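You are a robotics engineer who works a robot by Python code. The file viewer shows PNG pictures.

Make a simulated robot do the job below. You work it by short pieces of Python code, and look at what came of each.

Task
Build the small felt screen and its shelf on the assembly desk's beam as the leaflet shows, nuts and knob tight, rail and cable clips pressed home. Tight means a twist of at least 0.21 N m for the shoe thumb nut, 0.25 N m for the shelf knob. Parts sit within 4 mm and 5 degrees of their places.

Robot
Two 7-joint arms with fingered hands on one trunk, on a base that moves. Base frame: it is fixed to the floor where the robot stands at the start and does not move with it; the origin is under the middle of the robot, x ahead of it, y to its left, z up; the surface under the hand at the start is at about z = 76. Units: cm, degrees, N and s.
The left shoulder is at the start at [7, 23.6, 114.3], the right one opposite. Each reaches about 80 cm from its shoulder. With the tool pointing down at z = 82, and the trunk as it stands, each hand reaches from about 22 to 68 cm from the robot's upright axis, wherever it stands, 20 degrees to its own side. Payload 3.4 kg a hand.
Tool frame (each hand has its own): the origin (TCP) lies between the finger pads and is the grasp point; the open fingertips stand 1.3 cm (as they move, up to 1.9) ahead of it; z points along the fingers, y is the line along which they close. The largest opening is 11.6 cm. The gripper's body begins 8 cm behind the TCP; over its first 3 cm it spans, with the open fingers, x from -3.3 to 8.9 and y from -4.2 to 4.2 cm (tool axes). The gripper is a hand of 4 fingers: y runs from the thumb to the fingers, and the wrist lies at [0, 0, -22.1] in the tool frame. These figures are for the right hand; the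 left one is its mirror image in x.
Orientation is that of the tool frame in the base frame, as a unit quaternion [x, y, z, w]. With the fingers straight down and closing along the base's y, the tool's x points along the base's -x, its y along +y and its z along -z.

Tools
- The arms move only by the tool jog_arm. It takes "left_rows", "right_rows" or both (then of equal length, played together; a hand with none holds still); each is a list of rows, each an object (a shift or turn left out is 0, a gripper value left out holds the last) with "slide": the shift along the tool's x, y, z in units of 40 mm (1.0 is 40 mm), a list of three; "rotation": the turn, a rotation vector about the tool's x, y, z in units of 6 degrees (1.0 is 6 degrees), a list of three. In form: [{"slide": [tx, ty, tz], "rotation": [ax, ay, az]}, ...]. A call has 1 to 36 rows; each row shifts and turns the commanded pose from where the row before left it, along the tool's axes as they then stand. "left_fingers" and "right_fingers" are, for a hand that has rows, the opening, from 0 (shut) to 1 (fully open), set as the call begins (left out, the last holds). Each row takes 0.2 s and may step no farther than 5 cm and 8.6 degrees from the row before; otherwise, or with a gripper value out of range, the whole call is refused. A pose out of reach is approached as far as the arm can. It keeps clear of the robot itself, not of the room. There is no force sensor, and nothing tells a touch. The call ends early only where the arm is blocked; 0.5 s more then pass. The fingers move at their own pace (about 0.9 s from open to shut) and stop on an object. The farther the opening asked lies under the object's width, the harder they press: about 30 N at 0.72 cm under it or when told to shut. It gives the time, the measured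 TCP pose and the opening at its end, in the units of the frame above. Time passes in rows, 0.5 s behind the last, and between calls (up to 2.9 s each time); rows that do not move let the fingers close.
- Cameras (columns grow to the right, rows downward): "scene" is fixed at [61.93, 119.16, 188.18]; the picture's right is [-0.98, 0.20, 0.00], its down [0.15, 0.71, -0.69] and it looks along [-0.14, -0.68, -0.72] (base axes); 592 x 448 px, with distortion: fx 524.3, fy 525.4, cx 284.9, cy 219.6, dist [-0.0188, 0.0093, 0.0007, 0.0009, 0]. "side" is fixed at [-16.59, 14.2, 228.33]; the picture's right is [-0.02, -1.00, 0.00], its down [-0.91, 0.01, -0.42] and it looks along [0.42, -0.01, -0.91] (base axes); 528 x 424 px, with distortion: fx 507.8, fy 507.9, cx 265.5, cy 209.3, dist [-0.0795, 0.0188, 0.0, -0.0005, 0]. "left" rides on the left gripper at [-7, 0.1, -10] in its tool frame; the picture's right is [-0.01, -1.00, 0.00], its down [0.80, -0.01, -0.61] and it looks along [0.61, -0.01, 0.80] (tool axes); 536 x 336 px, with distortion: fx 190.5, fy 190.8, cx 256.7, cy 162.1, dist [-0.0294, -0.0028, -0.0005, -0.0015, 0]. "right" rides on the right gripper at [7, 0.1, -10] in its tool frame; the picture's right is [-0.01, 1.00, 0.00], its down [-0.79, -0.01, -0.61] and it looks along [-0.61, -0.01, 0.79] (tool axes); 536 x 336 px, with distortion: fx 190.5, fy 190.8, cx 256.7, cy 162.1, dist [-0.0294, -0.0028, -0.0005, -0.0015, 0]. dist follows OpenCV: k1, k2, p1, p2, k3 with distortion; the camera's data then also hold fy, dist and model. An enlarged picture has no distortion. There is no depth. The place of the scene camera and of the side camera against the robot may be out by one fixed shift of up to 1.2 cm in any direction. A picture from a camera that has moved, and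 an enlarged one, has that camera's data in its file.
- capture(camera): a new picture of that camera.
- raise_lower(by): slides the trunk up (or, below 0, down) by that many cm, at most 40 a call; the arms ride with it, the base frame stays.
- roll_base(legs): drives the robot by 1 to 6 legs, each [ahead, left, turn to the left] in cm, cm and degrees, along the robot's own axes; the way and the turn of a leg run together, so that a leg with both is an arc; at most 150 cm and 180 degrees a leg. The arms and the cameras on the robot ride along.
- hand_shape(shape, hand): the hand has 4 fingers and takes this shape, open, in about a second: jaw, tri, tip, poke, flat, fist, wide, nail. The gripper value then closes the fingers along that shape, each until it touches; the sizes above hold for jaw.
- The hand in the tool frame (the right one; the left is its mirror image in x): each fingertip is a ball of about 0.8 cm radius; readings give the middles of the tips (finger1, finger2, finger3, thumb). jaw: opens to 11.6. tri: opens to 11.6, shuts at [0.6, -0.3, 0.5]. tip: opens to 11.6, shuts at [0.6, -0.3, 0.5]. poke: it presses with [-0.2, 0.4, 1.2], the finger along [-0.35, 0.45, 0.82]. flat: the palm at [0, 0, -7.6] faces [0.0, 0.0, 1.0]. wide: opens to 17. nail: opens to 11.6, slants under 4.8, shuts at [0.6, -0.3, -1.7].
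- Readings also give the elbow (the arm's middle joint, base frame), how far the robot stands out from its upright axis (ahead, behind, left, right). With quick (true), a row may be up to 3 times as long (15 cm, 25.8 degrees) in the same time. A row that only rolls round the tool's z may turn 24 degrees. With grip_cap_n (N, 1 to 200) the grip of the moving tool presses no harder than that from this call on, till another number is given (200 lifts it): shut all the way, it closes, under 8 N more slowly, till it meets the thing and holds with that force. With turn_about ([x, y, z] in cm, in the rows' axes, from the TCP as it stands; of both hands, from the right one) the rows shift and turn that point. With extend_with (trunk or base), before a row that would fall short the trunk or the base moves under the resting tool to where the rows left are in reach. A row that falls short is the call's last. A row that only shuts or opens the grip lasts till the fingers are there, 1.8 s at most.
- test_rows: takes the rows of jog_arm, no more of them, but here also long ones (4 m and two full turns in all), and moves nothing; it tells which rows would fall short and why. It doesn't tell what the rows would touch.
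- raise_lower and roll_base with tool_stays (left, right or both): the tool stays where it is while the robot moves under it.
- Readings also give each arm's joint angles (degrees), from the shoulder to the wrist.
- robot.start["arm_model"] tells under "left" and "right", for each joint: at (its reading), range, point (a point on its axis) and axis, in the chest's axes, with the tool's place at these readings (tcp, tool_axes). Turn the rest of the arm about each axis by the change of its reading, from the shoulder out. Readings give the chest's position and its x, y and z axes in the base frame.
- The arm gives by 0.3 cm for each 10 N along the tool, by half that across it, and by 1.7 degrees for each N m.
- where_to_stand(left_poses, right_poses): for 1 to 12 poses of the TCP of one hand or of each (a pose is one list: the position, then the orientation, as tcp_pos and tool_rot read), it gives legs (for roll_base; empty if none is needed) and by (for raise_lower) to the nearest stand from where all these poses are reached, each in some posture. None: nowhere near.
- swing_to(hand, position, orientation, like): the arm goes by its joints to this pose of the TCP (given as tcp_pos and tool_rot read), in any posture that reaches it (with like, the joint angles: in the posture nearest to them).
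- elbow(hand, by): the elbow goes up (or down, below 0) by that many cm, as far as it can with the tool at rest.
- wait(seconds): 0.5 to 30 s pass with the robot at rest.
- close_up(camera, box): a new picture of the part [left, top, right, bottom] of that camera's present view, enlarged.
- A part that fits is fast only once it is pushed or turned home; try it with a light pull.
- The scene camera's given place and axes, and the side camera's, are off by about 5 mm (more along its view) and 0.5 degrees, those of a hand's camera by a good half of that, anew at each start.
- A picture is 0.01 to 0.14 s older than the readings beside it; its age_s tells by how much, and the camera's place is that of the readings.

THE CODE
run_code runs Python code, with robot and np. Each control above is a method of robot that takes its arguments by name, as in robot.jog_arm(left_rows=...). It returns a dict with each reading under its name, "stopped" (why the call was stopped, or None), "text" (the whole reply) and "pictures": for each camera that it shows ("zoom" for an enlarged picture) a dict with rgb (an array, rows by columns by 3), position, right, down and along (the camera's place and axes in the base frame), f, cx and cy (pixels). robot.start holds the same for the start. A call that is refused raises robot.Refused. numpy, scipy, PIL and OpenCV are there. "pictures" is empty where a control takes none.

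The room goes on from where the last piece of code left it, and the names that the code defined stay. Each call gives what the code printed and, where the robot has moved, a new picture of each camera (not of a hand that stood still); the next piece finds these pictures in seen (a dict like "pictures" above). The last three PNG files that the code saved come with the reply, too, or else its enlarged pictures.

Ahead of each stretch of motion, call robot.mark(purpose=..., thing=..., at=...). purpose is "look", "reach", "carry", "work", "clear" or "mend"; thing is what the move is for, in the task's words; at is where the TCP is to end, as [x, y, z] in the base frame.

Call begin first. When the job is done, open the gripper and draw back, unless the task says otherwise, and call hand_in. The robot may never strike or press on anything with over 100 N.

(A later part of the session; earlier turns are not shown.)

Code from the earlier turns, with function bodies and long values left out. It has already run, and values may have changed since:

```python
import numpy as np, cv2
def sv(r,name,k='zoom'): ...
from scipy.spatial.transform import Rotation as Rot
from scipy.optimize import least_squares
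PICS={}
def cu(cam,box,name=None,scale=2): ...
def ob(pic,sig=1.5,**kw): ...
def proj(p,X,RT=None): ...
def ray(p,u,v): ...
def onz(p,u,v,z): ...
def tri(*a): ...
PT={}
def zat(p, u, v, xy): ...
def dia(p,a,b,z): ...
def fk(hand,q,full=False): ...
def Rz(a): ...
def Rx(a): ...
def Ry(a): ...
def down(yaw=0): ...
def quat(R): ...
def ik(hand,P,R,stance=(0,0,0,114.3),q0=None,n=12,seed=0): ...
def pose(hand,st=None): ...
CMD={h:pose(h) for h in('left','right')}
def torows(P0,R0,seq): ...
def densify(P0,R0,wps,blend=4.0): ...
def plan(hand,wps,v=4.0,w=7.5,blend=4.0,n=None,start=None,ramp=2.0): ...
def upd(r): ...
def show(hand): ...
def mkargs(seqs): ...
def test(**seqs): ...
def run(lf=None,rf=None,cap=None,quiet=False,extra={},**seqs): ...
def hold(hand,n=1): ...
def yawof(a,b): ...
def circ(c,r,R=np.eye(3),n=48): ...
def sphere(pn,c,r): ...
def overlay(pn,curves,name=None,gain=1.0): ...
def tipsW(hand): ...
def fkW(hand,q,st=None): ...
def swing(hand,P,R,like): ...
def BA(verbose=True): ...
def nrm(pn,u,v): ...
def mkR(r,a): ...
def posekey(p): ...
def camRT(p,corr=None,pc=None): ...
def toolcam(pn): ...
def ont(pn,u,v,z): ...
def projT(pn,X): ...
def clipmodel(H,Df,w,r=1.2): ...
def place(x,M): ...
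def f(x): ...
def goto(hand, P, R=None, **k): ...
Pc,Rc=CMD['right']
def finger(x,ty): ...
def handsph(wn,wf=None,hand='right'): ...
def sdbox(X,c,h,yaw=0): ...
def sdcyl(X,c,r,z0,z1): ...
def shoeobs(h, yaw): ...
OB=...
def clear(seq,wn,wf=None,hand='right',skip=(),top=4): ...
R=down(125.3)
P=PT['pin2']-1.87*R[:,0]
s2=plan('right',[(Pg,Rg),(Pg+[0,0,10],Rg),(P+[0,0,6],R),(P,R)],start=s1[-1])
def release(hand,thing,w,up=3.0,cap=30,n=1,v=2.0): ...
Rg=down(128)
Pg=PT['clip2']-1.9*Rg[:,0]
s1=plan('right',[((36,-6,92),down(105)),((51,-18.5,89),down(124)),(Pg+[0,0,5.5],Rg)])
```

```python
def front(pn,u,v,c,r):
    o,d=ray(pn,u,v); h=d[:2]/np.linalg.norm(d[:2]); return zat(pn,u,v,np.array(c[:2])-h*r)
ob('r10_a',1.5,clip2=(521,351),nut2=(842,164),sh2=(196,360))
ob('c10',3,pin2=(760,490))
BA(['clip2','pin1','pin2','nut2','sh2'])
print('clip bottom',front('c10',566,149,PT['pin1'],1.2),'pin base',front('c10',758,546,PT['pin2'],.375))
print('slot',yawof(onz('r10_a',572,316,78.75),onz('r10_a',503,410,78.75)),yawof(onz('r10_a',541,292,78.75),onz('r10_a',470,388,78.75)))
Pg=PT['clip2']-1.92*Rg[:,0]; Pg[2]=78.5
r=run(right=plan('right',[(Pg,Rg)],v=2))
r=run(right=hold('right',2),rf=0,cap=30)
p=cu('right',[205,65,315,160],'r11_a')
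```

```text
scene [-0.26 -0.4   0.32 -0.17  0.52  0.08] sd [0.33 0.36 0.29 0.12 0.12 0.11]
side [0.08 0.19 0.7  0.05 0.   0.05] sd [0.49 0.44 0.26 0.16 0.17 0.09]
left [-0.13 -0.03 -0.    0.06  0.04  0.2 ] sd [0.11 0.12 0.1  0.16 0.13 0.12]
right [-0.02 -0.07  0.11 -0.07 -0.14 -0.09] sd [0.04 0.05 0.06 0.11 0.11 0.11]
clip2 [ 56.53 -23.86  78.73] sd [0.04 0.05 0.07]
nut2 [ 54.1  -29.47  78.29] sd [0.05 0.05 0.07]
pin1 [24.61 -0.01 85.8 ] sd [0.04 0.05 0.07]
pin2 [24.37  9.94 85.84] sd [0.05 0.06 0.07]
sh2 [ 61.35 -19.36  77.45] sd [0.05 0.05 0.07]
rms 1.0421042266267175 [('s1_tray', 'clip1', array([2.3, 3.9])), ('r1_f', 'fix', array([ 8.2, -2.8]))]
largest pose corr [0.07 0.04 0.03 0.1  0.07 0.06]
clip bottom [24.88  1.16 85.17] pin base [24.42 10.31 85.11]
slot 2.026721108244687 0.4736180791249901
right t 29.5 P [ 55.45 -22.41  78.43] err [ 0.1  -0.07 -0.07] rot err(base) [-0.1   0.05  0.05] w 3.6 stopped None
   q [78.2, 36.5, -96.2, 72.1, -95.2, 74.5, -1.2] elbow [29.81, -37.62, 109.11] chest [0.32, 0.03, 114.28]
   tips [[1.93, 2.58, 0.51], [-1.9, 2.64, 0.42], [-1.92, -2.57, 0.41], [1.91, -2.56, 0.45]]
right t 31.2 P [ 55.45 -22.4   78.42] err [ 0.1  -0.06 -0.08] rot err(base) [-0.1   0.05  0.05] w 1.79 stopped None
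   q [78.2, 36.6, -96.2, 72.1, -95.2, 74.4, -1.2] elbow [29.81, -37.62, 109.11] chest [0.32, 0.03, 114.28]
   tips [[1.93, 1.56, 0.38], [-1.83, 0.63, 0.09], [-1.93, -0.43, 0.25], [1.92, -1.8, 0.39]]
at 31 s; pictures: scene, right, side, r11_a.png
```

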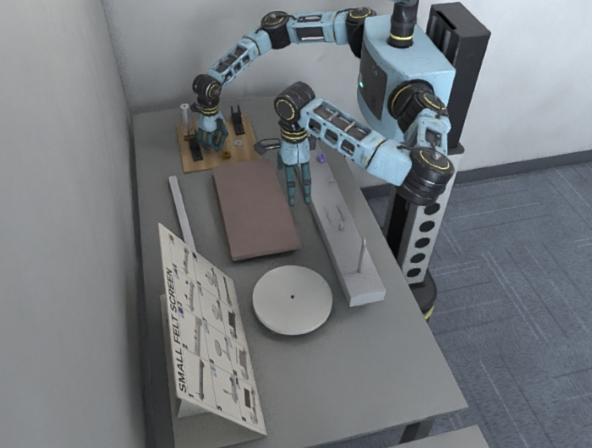

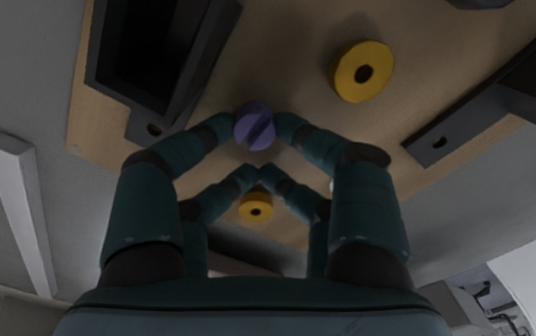

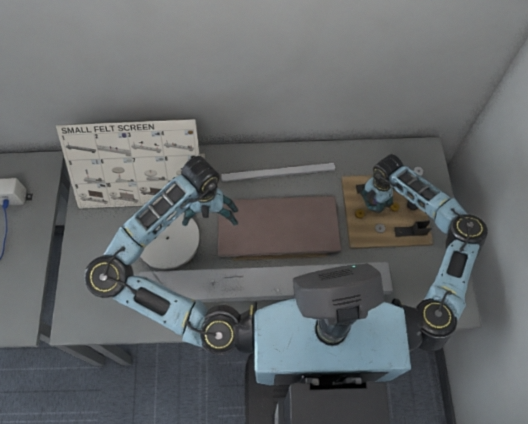

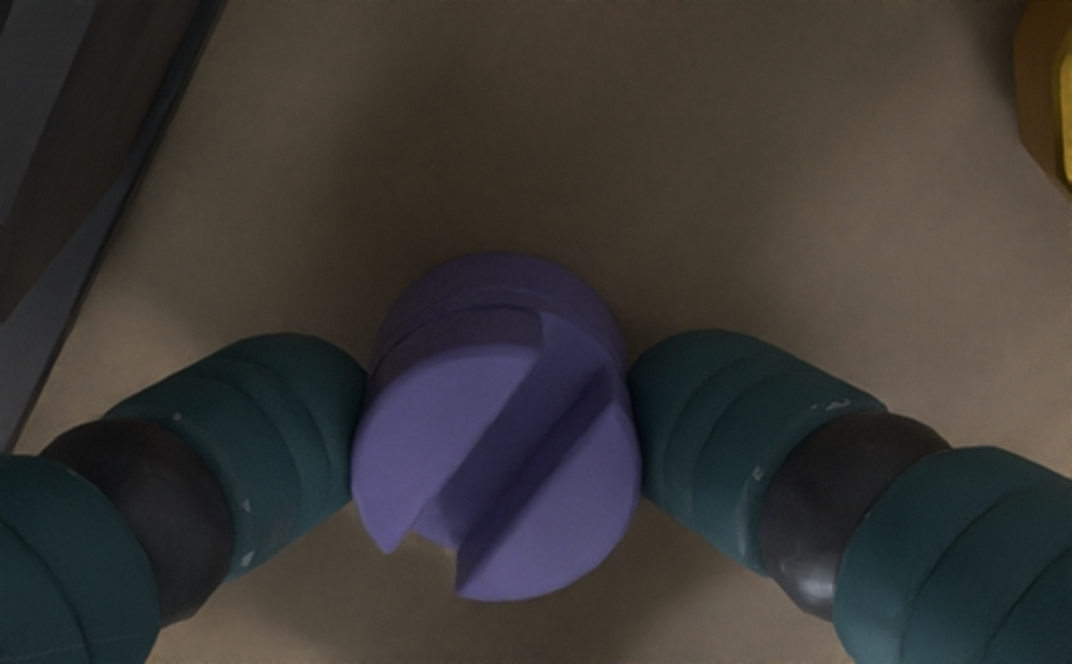

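```python
Rp=down(128+0.4); Ph=PT['pin2']-Rp@[1.72,-.08,0]; Ph[2]=92.2
s=plan('right',[(CMD['right'][0]+[0,0,9],CMD['right'][1]),((40,-6,93),Rp),(Ph,Rp)])
robot.mark(purpose='carry',thing='cable clip',at=[round(Ph[0],1),round(Ph[1],1),86.7])
r=run(right=s)
p=cu('right',[205,65,315,160],'r12_a')
print(proj('r12_a',PT['pin2']))
```

```text
right t 34.9 P [23.2  11.22 92.24] err [-0.04 -0.01  0.04] rot err(base) [-0.15 -0.05  0.01] w 1.83 stopped None
   q [91.1, -7.2, -90.3, 109.0, -89.2, 89.4, 77.7] elbow [33.95, -17.42, 114.92] chest [0.17, 0.22, 114.3]
   tips [[1.93, 1.56, 0.38], [-1.93, 0.51, 0.14], [-1.87, -0.34, 0.16], [2.01, -1.76, 0.32]]
[502.37 212.22]
at 35 s; pictures: scene, right, side, r12_a.png
```

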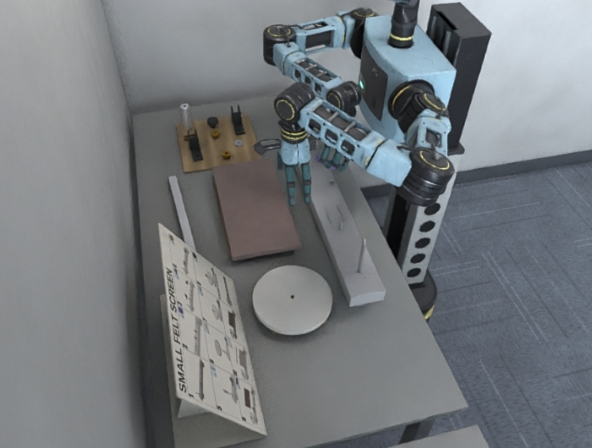

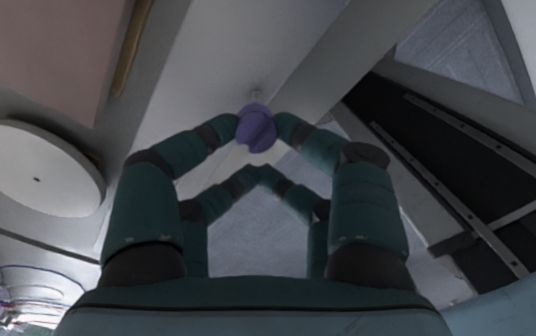

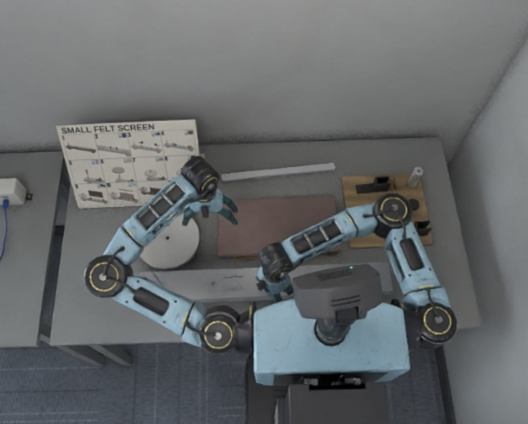

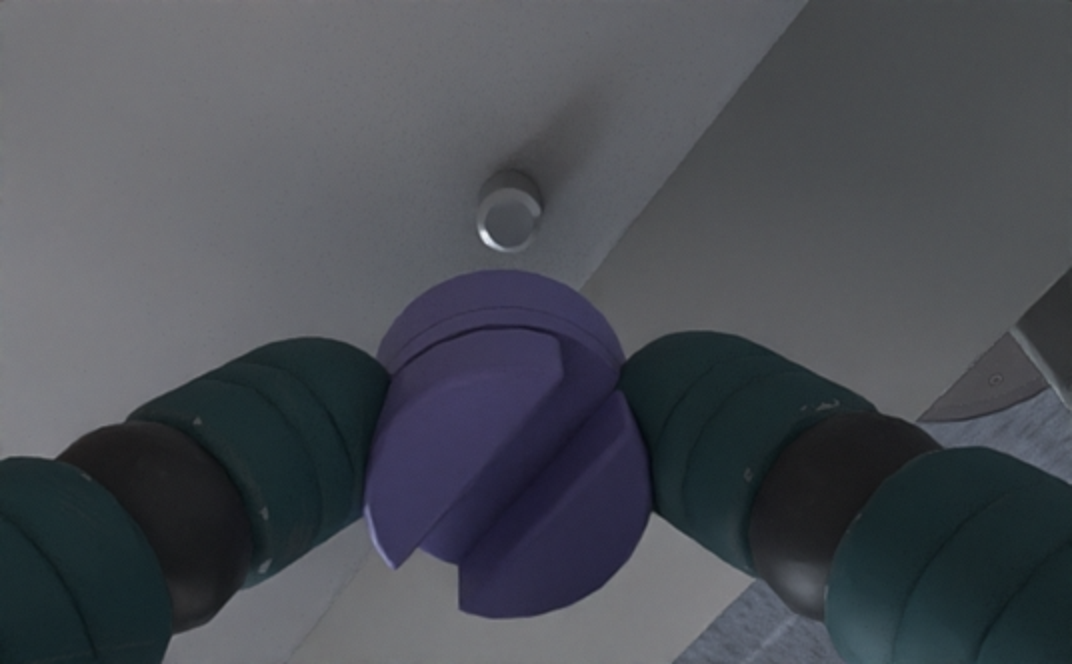

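```python
def curvedist(pn,curve,pts,tool=True):
    uv=projT(pn,curve) if tool else proj(pn,curve); a=uv[:-1]; b=uv[1:]; out=[]
    for q in np.atleast_2d(pts):
        t=np.clip(((q-a)*(b-a)).sum(1)/np.maximum(((b-a)**2).sum(1),1e-9),0,1); c=a+t[:,None]*(b-a); d=np.linalg.norm(c-q,axis=1); i=d.argmin()
        e=b[i]-a[i]; out.append(d[i]*np.sign(e[0]*(q-c[i])[1]-e[1]*(q-c[i])[0]))
    return np.array(out)
def fitpart(pn,x0,feats,prior,tool=True):
    def f(x):
        r=[curvedist(pn,place(x,c),np.array(p,float),tool)/1.5 if len(c)>1 else ((projT if tool else proj)(pn,place(x,c))[0]-np.array(p))/2 for c,p in feats]
        return np.concatenate(r+[(x-np.array(x0))/np.array(prior)])
    s=least_squares(f,np.array(x0,float)); sd=np.sqrt(np.diag(np.linalg.inv(s.jac.T@s.jac)))
    print('fit',s.x,'sd',sd,'res',s.fun.round(1)); return s.x
def ovT(pn,curves,gain=1.6,name=None):
    p=PICS[pn]; Rw,pw=camRT(p); Rt,pt=toolcam(pn); overlay(pn,[(np.atleast_2d(c)-pt)@Rt@Rw.T+pw for c in curves],name,gain)
cc=np.sqrt(1.185**2-.332**2)
feats=[(circ([0,0,1.89],1.185,n=96),[(500,269),(560,282),(600,313),(440,285),(398,322)]),
       (circ([0,0,0],1.185,n=96),[(510,618),(560,607),(610,572),(640,525),(378,545),(470,613)]),
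       (np.array([[-cc,-.332,0]]),(395,569)),(np.array([[-cc,.332,0]]),(460,608)),(np.array([[cc,-.332,0]]),(562,374)),(np.array([[cc,.332,0]]),(630,420)),
       (np.array([[cc,-.332,.72]]),(558,334)),(np.array([[-cc,.332,.72]]),(459,564))]
xc=fitpart('r12_a',[1.6,0,-.28,0,0,36],feats,[1,1,.1,3,4,10])
bot=place(xc,np.array([[0,0,1.89]]))[0]; print(bot)
ovT('r12_a',[place(xc,f[0]) for f in feats])
pin=onz('r12_a',509,219,85.83); print(pin,PT['pin2'])
```

```text
fit [ 1.57 -0.03 -0.34  1.89  0.53 38.11] sd [0.02 0.01 0.03 0.48 0.41 0.36] res [-1.  -0.6  0.3 -0.4  0.5 -2.1 -1.   1.8  2.6  1.  -1.1 -0.   0.7 -1.2  0.1  0.1 -0.3 -1.3 -0.  -0.3  0.1 -0.4 -0.7 -0.  -0.  -0.6  0.6  0.1  0.2]
[ 1.61 -0.09  1.55]
[24.25  9.95 85.83] [24.37  9.94 85.84]
at 35 s; pictures: ov_r12_a.png
```

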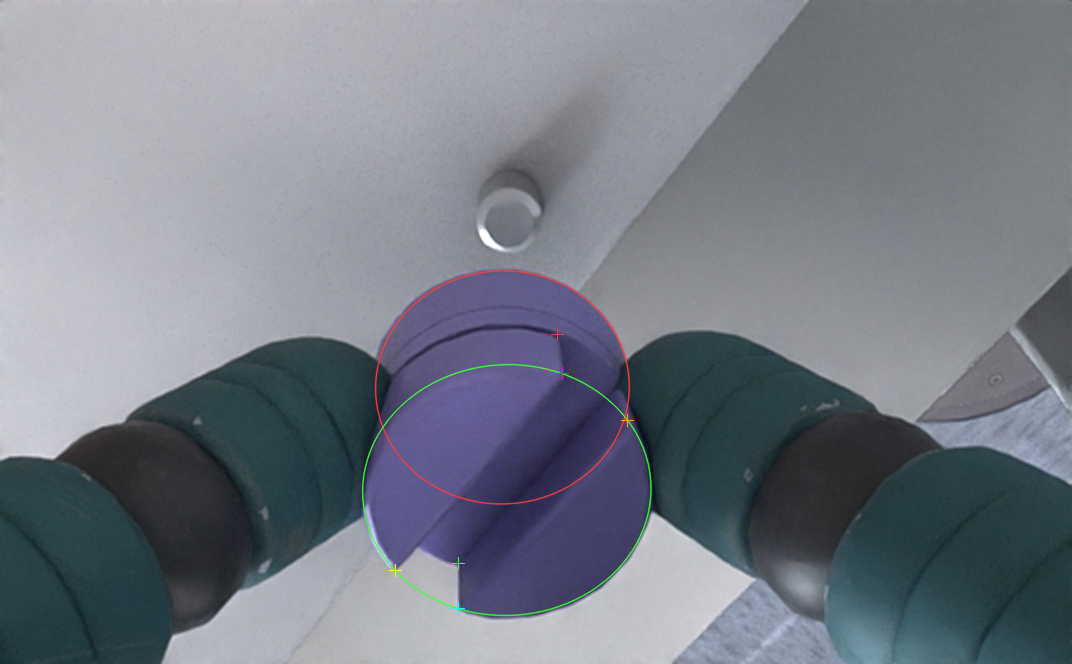

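```python
ob('r12_a',1.5,pin2=(509,219))
pin=pin*.8+PT['pin2']*.2; bot=np.array([1.57,-.07,1.55]); Rp=down(129.7)
Pt=pin-Rp@bot+[0,0,0.25]; print(Pt)
r=run(right=goto('right',Pt,Rp,v=2.5,ramp=1.5),cap=22,rf=0)
print('to target',pose('right')[0]-Pt)
p=cu('right',[205,65,315,160],'r13_a')
```

```text
[23.22 11.11 87.63]
right t 36.3 P [23.14 11.2  87.5 ] err [-0.12  0.07 -0.09] rot err(base) [ 0.1   0.21 -0.27] w 1.78 stopped None
   q [87.5, -7.0, -96.8, 108.9, -94.6, 84.4, 76.8] elbow [33.76, -17.48, 112.85] chest [0.17, 0.23, 114.3]
   tips [[1.92, 1.52, 0.39], [-1.9, 0.64, 0.14], [-1.87, -0.34, 0.16], [2.01, -1.76, 0.32]]
to target [-0.08  0.09 -0.13]
at 36 s; pictures: scene, right, side, r13_a.png
```

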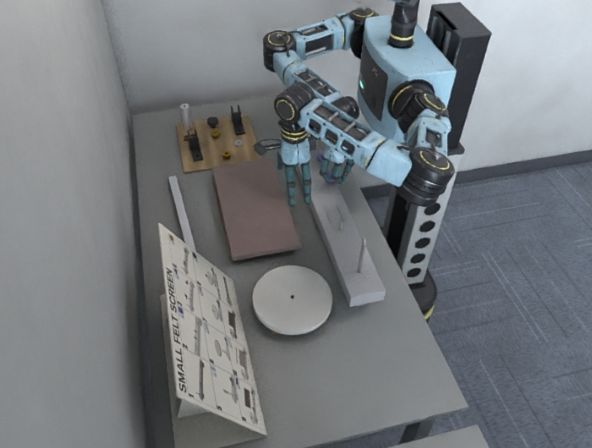

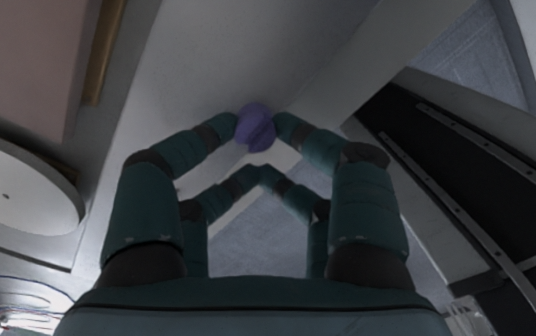

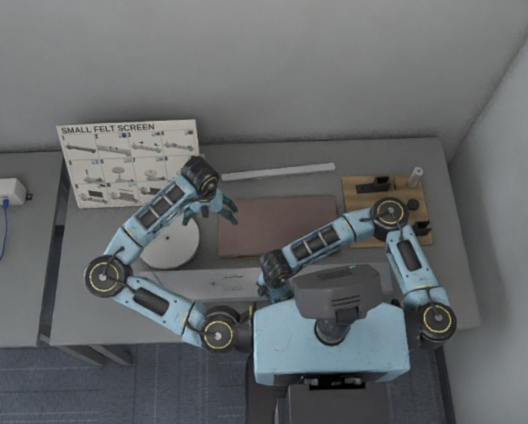

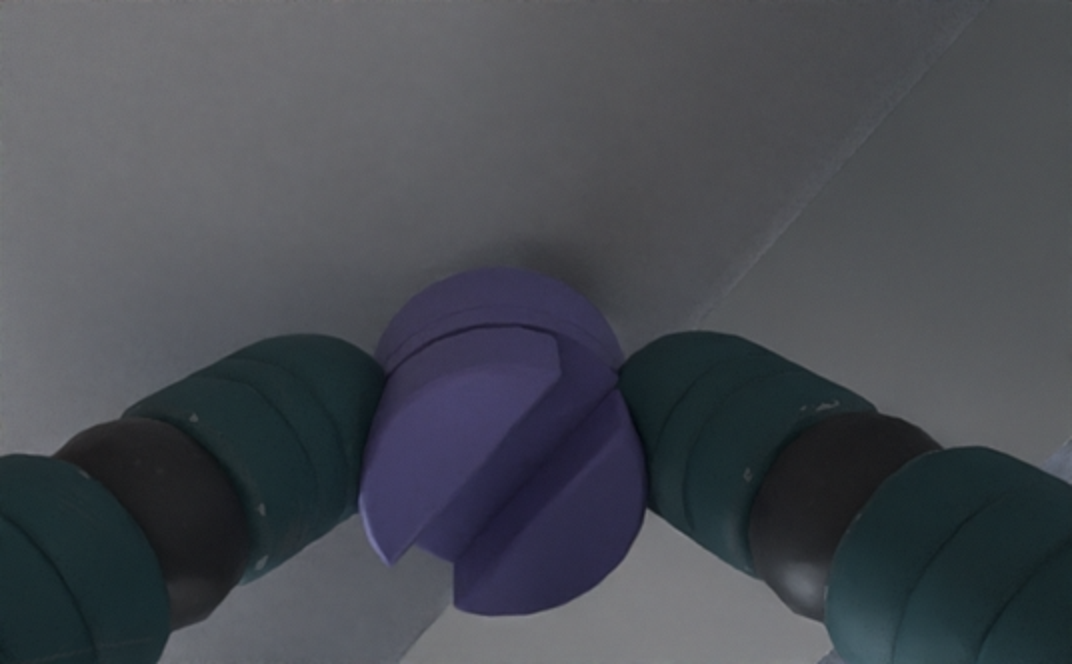

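```python
bot=np.array([1.62,-.11,1.55]); P,R=pose('right'); d=(pin-(P+R@bot)); print(d); d[2]=0
Pc,Rc=CMD['right']; Pn=Pc+0.75*d
robot.mark(purpose='work',thing='cable clip',at=[round(Pn[0],1),round(Pn[1],1),86.5])
r=run(right=[(Pn,Rc)]+plan('right',[(np.array([Pn[0],Pn[1],86.4]),Rc)],v=.35,start=(Pn,Rc)),rf=0,cap=25)
p=cu('right',[205,65,315,160],'r14_a')
if pose('right')[0][2]<86.75:
    r=run(right=plan('right',[(np.array([Pn[0],Pn[1],85.8]),Rc)],v=.3,ramp=1))
    p=cu('right',[205,65,315,160],'r15_a')
```

```text
[ 0.03 -0.07 -0.11]
right t 38.1 P [23.27 11.1  86.53] err [-0.01  0.03  0.13] rot err(base) [ 0.05  0.1  -0.01] w 1.75 stopped None
   q [86.8, -7.2, -98.2, 108.2, -95.5, 83.6, 76.2] elbow [33.69, -17.28, 112.3] chest [0.18, 0.13, 114.48]
   tips [[1.92, 1.52, 0.39], [-1.93, 0.53, 0.12], [-1.92, -0.4, 0.21], [2.01, -1.76, 0.32]]
right t 39.1 P [23.24 11.16 86.17] err [-0.04  0.09  0.37] rot err(base) [-0.3  -0.11 -0.11] w 1.77 stopped None
   q [86.7, -7.3, -98.6, 108.0, -95.8, 83.6, 76.4] elbow [33.69, -17.28, 112.3] chest [0.14, 0.08, 114.49]
   tips [[1.92, 1.52, 0.39], [-1.93, 0.53, 0.12], [-1.92, -0.4, 0.21], [1.79, -1.67, 0.31]]
at 39 s; pictures: scene, right, side, r14_a.png, r15_a.png
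```

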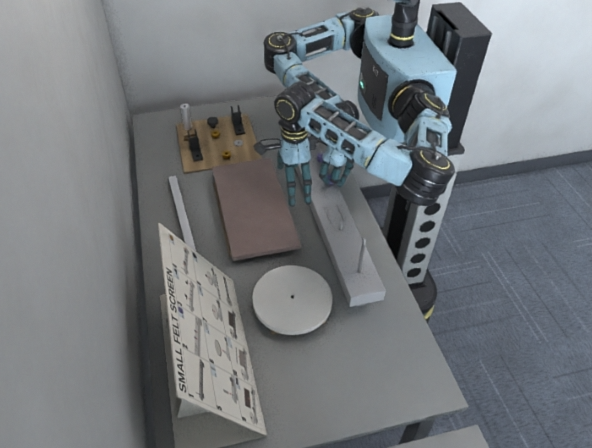

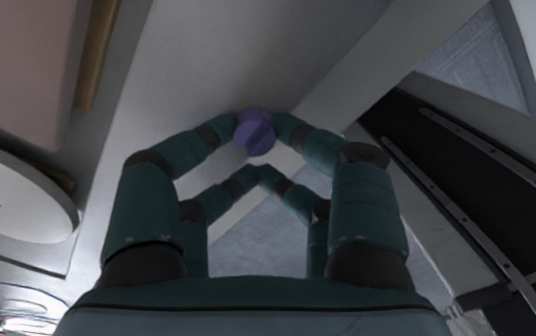

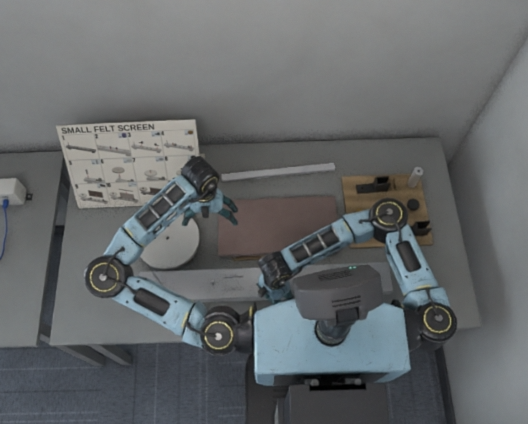

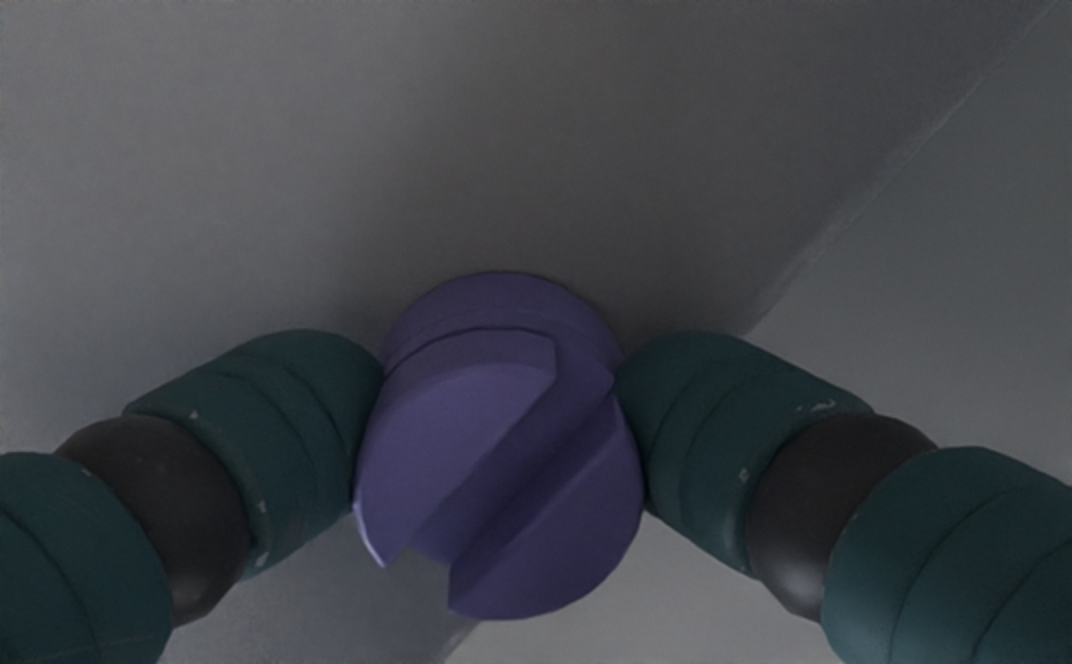

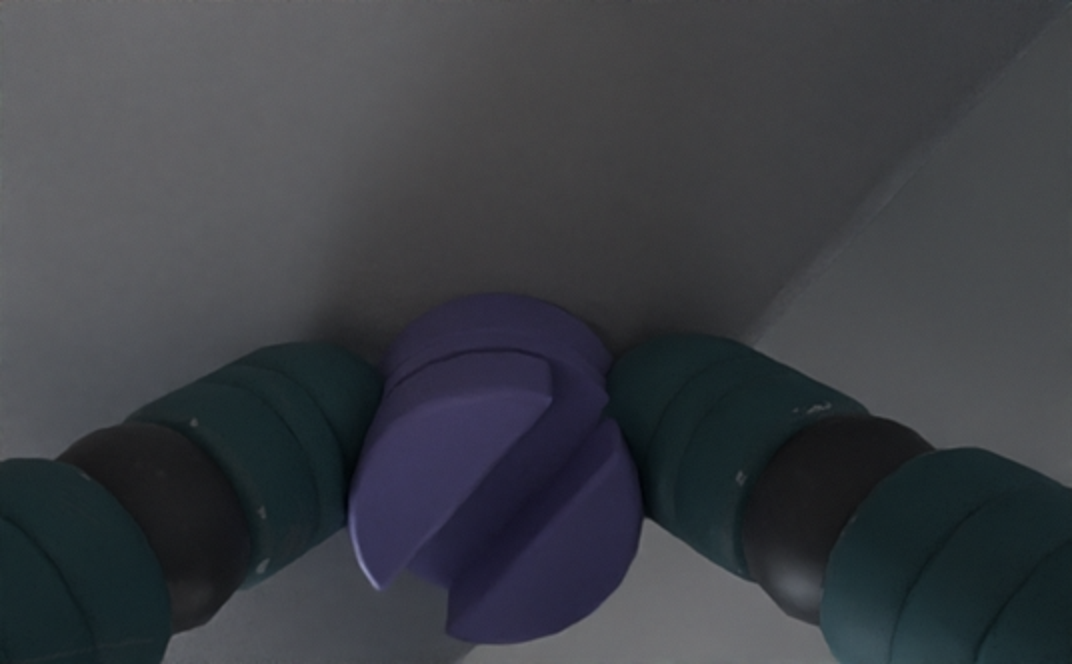

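```python
def clipfit(pn,bt,tp,c4,x0=[1.5,-.1,-.6,0,0,38]):
    feats=[(circ([0,0,1.89],1.185,n=96),bt),(circ([0,0,0],1.185,n=96),tp)]+[(np.array([m]),q) for m,q in zip([[-cc,-.332,0],[-cc,.332,0],[cc,-.332,0],[cc,.332,0],[cc,-.332,.72],[-cc,.332,.72]],c4) if q is not None]
    x=fitpart(pn,x0,feats,[1,1,1,2,2,10]); p=PICS[pn]; R=Rot.from_quat(p['rot']).as_matrix()
    ax=R@Rot.from_rotvec(np.radians(x[3:])).as_matrix()
    print('bottom',p['tcp']+R@place(x,np.array([[0,0,1.89]]))[0],'slot yaw',yawof(ax[:,0],[0,0,0]),'axis',ax[:,2]); return x
x=clipfit('r14_a',[(500,271),(560,283),(600,315),(440,288),(400,322)],[(500,620),(560,606),(610,567),(637,520),(365,537),(465,616)],[(384,567),(449,608),(555,377),(625,425),(552,338),(451,566)])
x=clipfit('r15_a',[(498,293),(560,307),(596,336),(440,309),(400,343)],[(495,643),(560,627),(610,588),(636,540),(358,552),(462,640)],[(377,589),(447,632),(551,399),None,(548,362),(449,588)])
```

```text
fit [ 1.58 -0.11 -0.39 -0.81  0.85 39.1 ] sd [0.02 0.01 0.03 0.46 0.4  0.35] res [-1.  -1.4  0.2  0.4  0.8 -1.6  0.1  2.5  1.4  0.8 -1.4  0.2  0.6 -1.2  0.4 -0.  -0.6 -2.6  0.1  1.2 -0.4  0.2 -1.2  0.1 -0.   0.2 -0.4  0.4  0.1]
bottom [24.35  9.92 85.03] slot yaw 0.5961391726072651 axis [-0.01 -0.02 -1.  ]
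fit [ 1.46 -0.15 -0.55 -1.79  0.35 38.63] sd [0.02 0.01 0.03 0.47 0.46 0.38] res [-1.5 -1.2  0.6  0.   1.1 -1.5  0.8  1.9  0.1  1.4 -1.9  1.6  1.1 -1.9 -0.1 -0.9 -0.1  1.1 -1.   0.  -0.8 -0.  -0.   0.  -0.9  0.2  0.1]
bottom [24.24 10.09 84.84] slot yaw 0.9653723715021945 axis [-0.02 -0.02 -1.  ]
at 39 s; pictures: none, as the robot has not moved
```

```python
Pc,Rc=CMD['right']
r=run(right=[(np.array([Pc[0],Pc[1],z]),Rc) for z in(86.0,86.15,86.15,86.35,86.65,86.95)],rf=0,cap=3)
p=cu('right',[205,65,315,160],'r16_a')
```

```text
right t 40.9 P [23.22 11.02 86.85] err [-0.06 -0.05 -0.1 ] rot err(base) [ 0.05  0.1  -0.01] w 1.55 stopped None
   q [87.0, -7.0, -97.8, 108.6, -95.2, 83.9, 76.4] elbow [33.7, -17.31, 112.74] chest [0.26, 0.25, 114.27]
   tips [[1.87, 1.56, 0.51], [-1.98, 0.77, 0.26], [-1.84, -0.76, 0.38], [1.8, -1.89, 0.54]]
at 41 s; pictures: scene, right, side, r16_a.png
```

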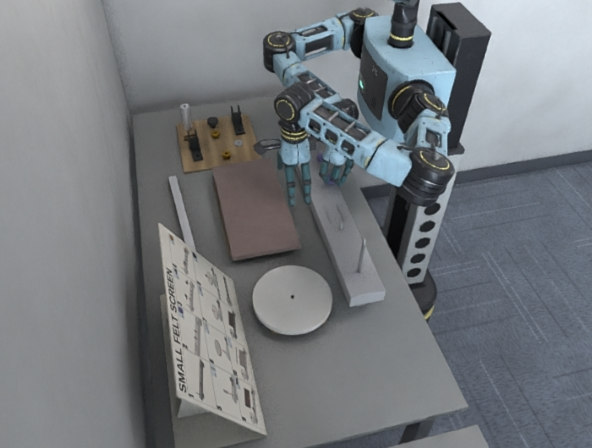

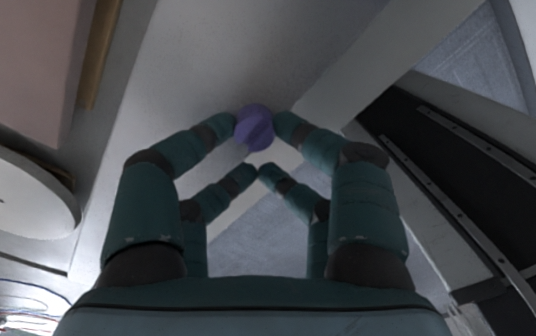

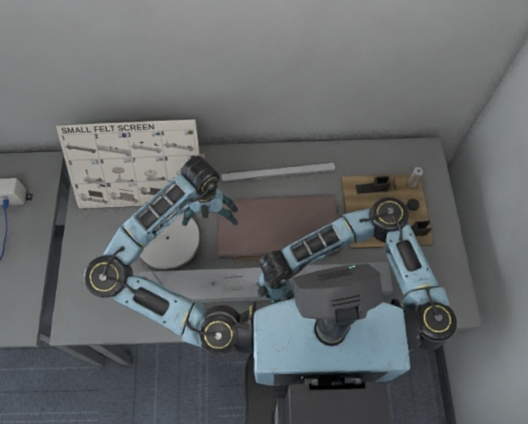

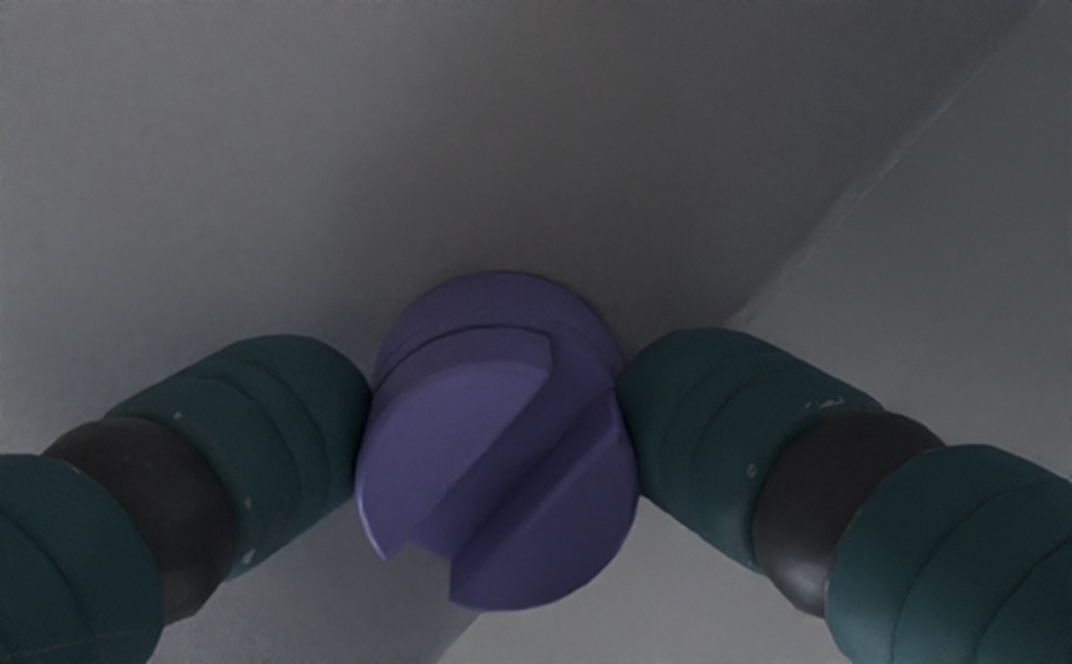

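```python
x=clipfit('r16_a',[(500,271),(560,284),(600,317),(440,286),(397,320)],[(495,610),(555,598),(605,562),(632,515),(367,530),(465,606)],[(387,558),(450,599),(550,372),(618,418),(547,335),(452,557)])
print('sh1',PT['sh1'],'sh2',PT['sh2'],PT['studR'],PT['studL'])
for z in(114.3,118,121,124):
    print(z,[ (k,)+tuple(np.round(ik('right',P,down(y),(0,0,0,z),q0=q0,n=1)[:2],1)) for k,P,y,q0 in [('pick1',(45.5,-36.5,81),270,[69,70,-84,98,-99,77,-150]),('pick2',(61.7,-25.5,81),270,[79,24,-92,42,-91,78,-160]),('shR',(27.9,-12.4,89.2),91.6,[85,50,-102,141,-105,83,93]),('shRup',(27.9,-12.4,94),91.6,[85,50,-102,141,-105,83,93])]])
print(ik('right',(61.7,-25.5,81),down(273.5),(0,0,0,121),q0=[79,24,-92,42,-91,78,-160],n=1))
```

```text
fit [ 1.49 -0.13 -0.1  -0.36  0.88 38.46] sd [0.02 0.01 0.03 0.46 0.41 0.36] res [ 0.  -0.9 -0.3  0.6 -0.5 -1.4 -0.3  1.2  0.9  0.6 -1.  -0.   1.5 -0.9  0.5  0.3 -0.4 -1.8  0.3  1.3 -0.7  0.  -0.5 -0.  -0.   0.5 -0.2  0.4  0. ]
bottom [24.26  9.93 85.06] slot yaw 1.2321569059152568 axis [-0.   -0.02 -1.  ]
sh1 [ 45.52 -30.39  77.41] sh2 [ 61.35 -19.36  77.45] [ 28.1  -18.55  87.41] [26.85 28.6  87.36]
114.3 [('pick1', np.float64(0.0), np.float64(20.8)), ('pick2', np.float64(0.0), np.float64(9.7)), ('shR', np.float64(0.0), np.float64(1.3)), ('shRup', np.float64(0.0), np.float64(1.0))]
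118 [('pick1', np.float64(0.0), np.float64(20.4)), ('pick2', np.float64(0.0), np.float64(6.2)), ('shR', np.float64(0.0), np.float64(2.9)), ('shRup', np.float64(0.0), np.float64(1.0))]
121 [('pick1', np.float64(0.0), np.float64(19.9)), ('pick2', np.float64(0.0), np.float64(0.2)), ('shR', np.float64(0.0), np.float64(5.0)), ('shRup', np.float64(0.0), np.float64(2.0))]
124 [('pick1', np.float64(0.0), np.float64(19.2)), ('pick2', np.float64(0.8), np.float64(0.0)), ('shR', np.float64(0.0), np.float64(7.9)), ('shRup', np.float64(0.0), np.float64(3.7))]
(np.float64(0.28149611622460385), np.float64(5.303490979713388e-11), array([  72.72,   16.  ,  -93.81,   26.82,  -90.02,   71.15, -172.  ]))
at 41 s; pictures: none, as the robot has not moved
```

```python
print('sh2 yaw',yawof(onz('r10_a',262,420,77.45),onz('r10_a',300,345,77.45))-180, yawof(onz('r10_a',153,207,77.45),onz('r10_a',94,387,77.45)), yawof(onz('s0_tray',500,277,77.45),onz('s0_tray',229,297,77.45)))
release('right','cable clip',4.4,up=3)
Ys=3.3; Rg=down(270+Ys); Pg=PT['sh2']+Rz(Ys)@[0,-6.15,0]; Pg[2]=80.7
s1=plan('right',[((38,-3,93),down(180)),((55,-19,90),down(245)),(Pg+[0,0,5.5],Rg)],w=8.4)
print(len(s1),clear(s1,4.4))
s2=plan('right',[(Pg,Rg)],start=s1[-1])
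r=test(right=s1+s2)
if 'every row' in r['text']:
    robot.mark(purpose='reach',thing='shoe',at=Pg.round(1).tolist())
    r=run(right=s1)
    p=cu('right',[160,0,360,170],'r17_a')
```

```text
sh2 yaw -356.32091931965135 5.18036062137414 3.721960354913418
right t 43.2 P [23.23 11.11 89.94] err [-0.05  0.04 -0.01] rot err(base) [ 0.    0.   -0.01] w 4.34 stopped None
   q [89.5, -6.8, -93.5, 109.3, -91.7, 86.9, 76.5] elbow [33.86, -17.54, 114.12] chest [0.24, 0.26, 114.27]
   tips [[1.89, 2.99, 0.46], [-1.88, 3.0, 0.45], [-1.92, -2.98, 0.54], [1.79, -2.96, 0.48]]
20 [('clipB', 2.46), ('sh2', 3.02), ('beam', 3.72), ('clipA', 3.82)]
every row is in reach
right fingertips at the last pose, as now bent (base frame): [[64.6, -23.5, 80.2], [64.8, -27.3, 80.2], [58.9, -27.6, 80.2], [58.6, -23.9, 80.2]]
right t 47.7 P [ 61.82 -25.48  86.2 ] err [0.12 0.02 0.  ] rot err(base) [0.32 0.17 0.26] w 4.34 stopped None
   q [84.6, 28.0, -91.5, 49.0, -90.6, 83.7, -162.3] elbow [32.41, -33.94, 111.8] chest [0.4, 0.05, 114.45]
   tips [[1.89, 2.99, 0.46], [-1.88, 3.0, 0.45], [-1.92, -2.98, 0.54], [1.79, -2.96, 0.48]]
at 48 s; pictures: scene, right, side, r17_a.png
```

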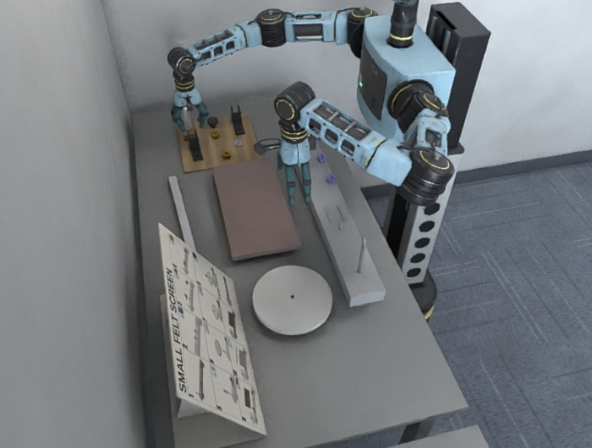

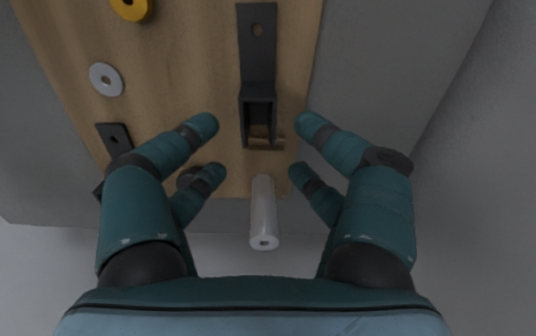

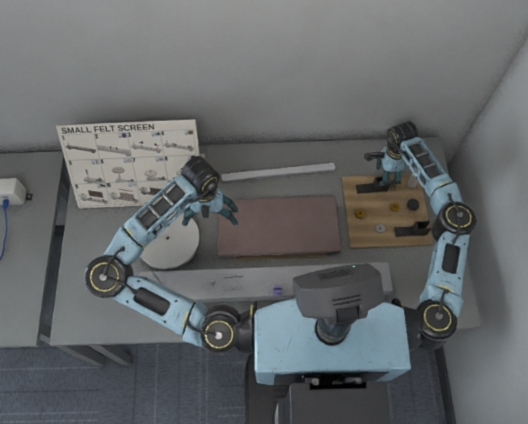

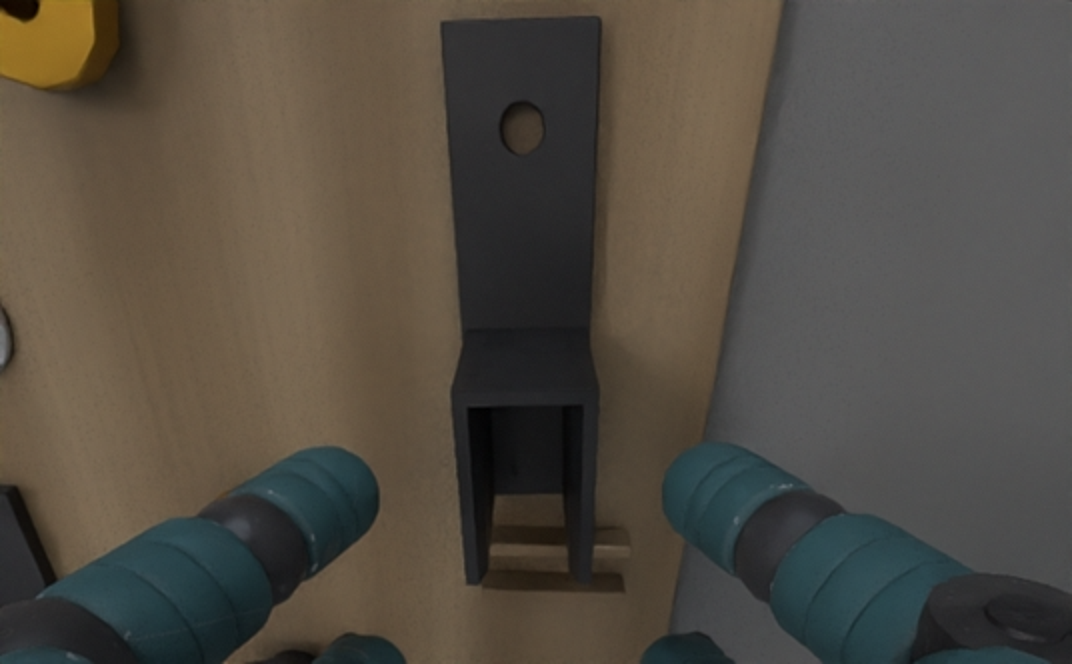

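```python
p=cu('right',[215,185,315,260],'r17_b')
ob('r17_a',1.5,sh2=(522,127),s2FL=(442,21),s2FR=(601,17),s2TE1=(466,584),s2TE2=(591,581),s2TN1=(451,391),s2TN2=(599,389))
ob('c0_tray',2.5,s2FL=(408,703),s2FR=(300,718),s2TE2=(227,375),s2TE1=(324,360),s2TN1=(349,446),s2TN2=(248,457))
ob('s0_tray',2.5,s2TE2=(514,145),s2TE1=(528,208),s2TN2=(395,154))
ob('r10_a',2,s2FR=(94,387),s2TN2=(81,160))
BA(['sh2','s2FL','s2FR','s2TE1','s2TE2','s2TN1','s2TN2'])
P,R=pose('right')
for k in['sh2','s2FL','s2FR','s2TE1','s2TE2','s2TN1','s2TN2']: print(k,R.T@(PT[k]-P))
zt=82.15
print('inner',[R.T@(onz('r17_a',*uv,zt)-P) for uv in[(467,407),(584,405),(480,582),(577,581)]])
print('foot',[R.T@(onz('r17_a',*uv,77.42)-P) for uv in[(463,331),(589,329),(494,494),(564,493),(499,127),(546,127)]])
```

```text
scene [-0.07 -0.35  0.14 -0.17  0.47 -0.  ] sd [0.31 0.35 0.25 0.12 0.11 0.09]
side [ 0.15  0.19  0.52  0.05 -0.05 -0.03] sd [0.48 0.43 0.23 0.16 0.17 0.08]
left [-0.16 -0.01 -0.05  0.05  0.07  0.12] sd [0.11 0.12 0.1  0.16 0.13 0.11]
right [-0.06 -0.05  0.12 -0.09 -0.06 -0.19] sd [0.04 0.04 0.05 0.11 0.1  0.1 ]
s2FL [ 59.69 -17.63  77.19] sd [0.04 0.04 0.11]
s2FR [ 62.84 -17.4   77.34] sd [0.04 0.04 0.09]
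s2TE1 [ 60.6  -27.85  82.06] sd [0.04 0.1  0.15]
s2TE2 [ 63.48 -27.69  81.93] sd [0.05 0.1  0.14]
s2TN1 [ 60.26 -23.37  82.11] sd [0.04 0.07 0.14]
s2TN2 [ 63.12 -23.19  82.1 ] sd [0.04 0.04 0.08]
sh2 [ 61.38 -19.27  77.45] sd [0.03 0.03 0.07]
rms 1.261718119690362 [('c0_tray', 's2TE1', array([-0.6, -3.7])), ('c0_tray', 's2TN2', array([1.8, 5. ])), ('s1_tray', 'clip1', array([2.5, 3.9])), ('r1_f', 'fix', array([3.7, 1.4])), ('r1_f', 'fix', array([ 1.4, -3.6])), ('r1_f', 'fix', array([10.4, -5.6]))]
largest pose corr [0.09 0.06 0.03 0.07 0.08 0.08]
sh2 [ 6.17 -0.03  8.78]
s2FL [ 7.92 -1.61  9.06]
s2FR [7.95 1.54 8.91]
s2TE1 [-2.31 -1.35  4.13]
s2TE2 [-2.33  1.53  4.25]
s2TN1 [ 2.18 -1.41  4.11]
s2TN2 [2.18 1.45 4.1 ]
inner [array([ 1.88, -1.12,  4.06]), array([1.9 , 1.18, 4.06]), array([-2.22, -1.03,  4.04]), array([-2.2 ,  1.2 ,  4.03])]
foot [array([ 2.06, -1.51,  8.8 ]), array([2.09, 1.6 , 8.79]), array([-2.35, -0.87,  8.77]), array([-2.32,  1.12,  8.76]), array([ 6.18, -0.51,  8.82]), array([6.18, 0.49, 8.81])]
at 48 s; pictures: r17_b.png
```

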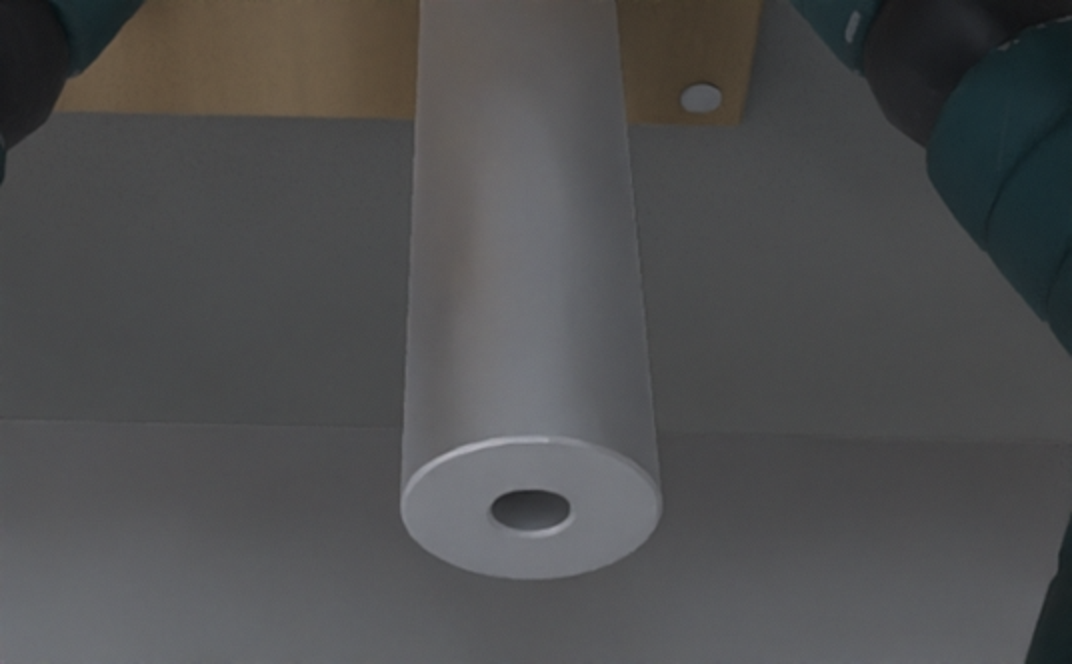

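```python
ob('r17_b',3,post=(531,512))
Pg=np.mean([PT[k] for k in['s2TE1','s2TE2','s2TN1','s2TN2']],0); Pg[2]=80.7; Rg=down(274.0)
r=run(right=goto('right',Pg,Rg,v=2.2)); print(pose('right')[0]-Pg)
r=run(right=hold('right',2),rf=0,cap=30)
p=cu('right',[170,10,350,215],'r18_a')
```

```text
right t 49.1 P [ 61.71 -25.58  80.65] err [-0.04 -0.04 -0.05] rot err(base) [ 0.16  0.17 -0.03] w 4.34 stopped None
   q [79.1, 24.7, -92.3, 42.8, -91.5, 78.1, -165.6] elbow [32.79, -32.61, 109.17] chest [0.41, 0.06, 114.45]
   tips [[1.89, 2.99, 0.46], [-1.88, 3.0, 0.45], [-1.92, -2.98, 0.54], [1.79, -2.96, 0.48]]
[-0.16 -0.05 -0.05]
right t 50.7 P [ 61.81 -25.53  80.63] err [ 0.06  0.01 -0.07] rot err(base) [ 0.16  0.17 -0.11] w 2.45 stopped None
   q [79.1, 24.9, -92.4, 43.2, -91.6, 78.0, -165.2] elbow [32.47, -32.38, 109.23] chest [0.4, 0.05, 114.45]
   tips [[1.89, 2.11, 0.54], [-1.87, 2.03, 0.4], [-1.95, -1.79, 0.41], [1.83, -1.84, 0.41]]
at 51 s; pictures: scene, right, side, r18_a.png
```

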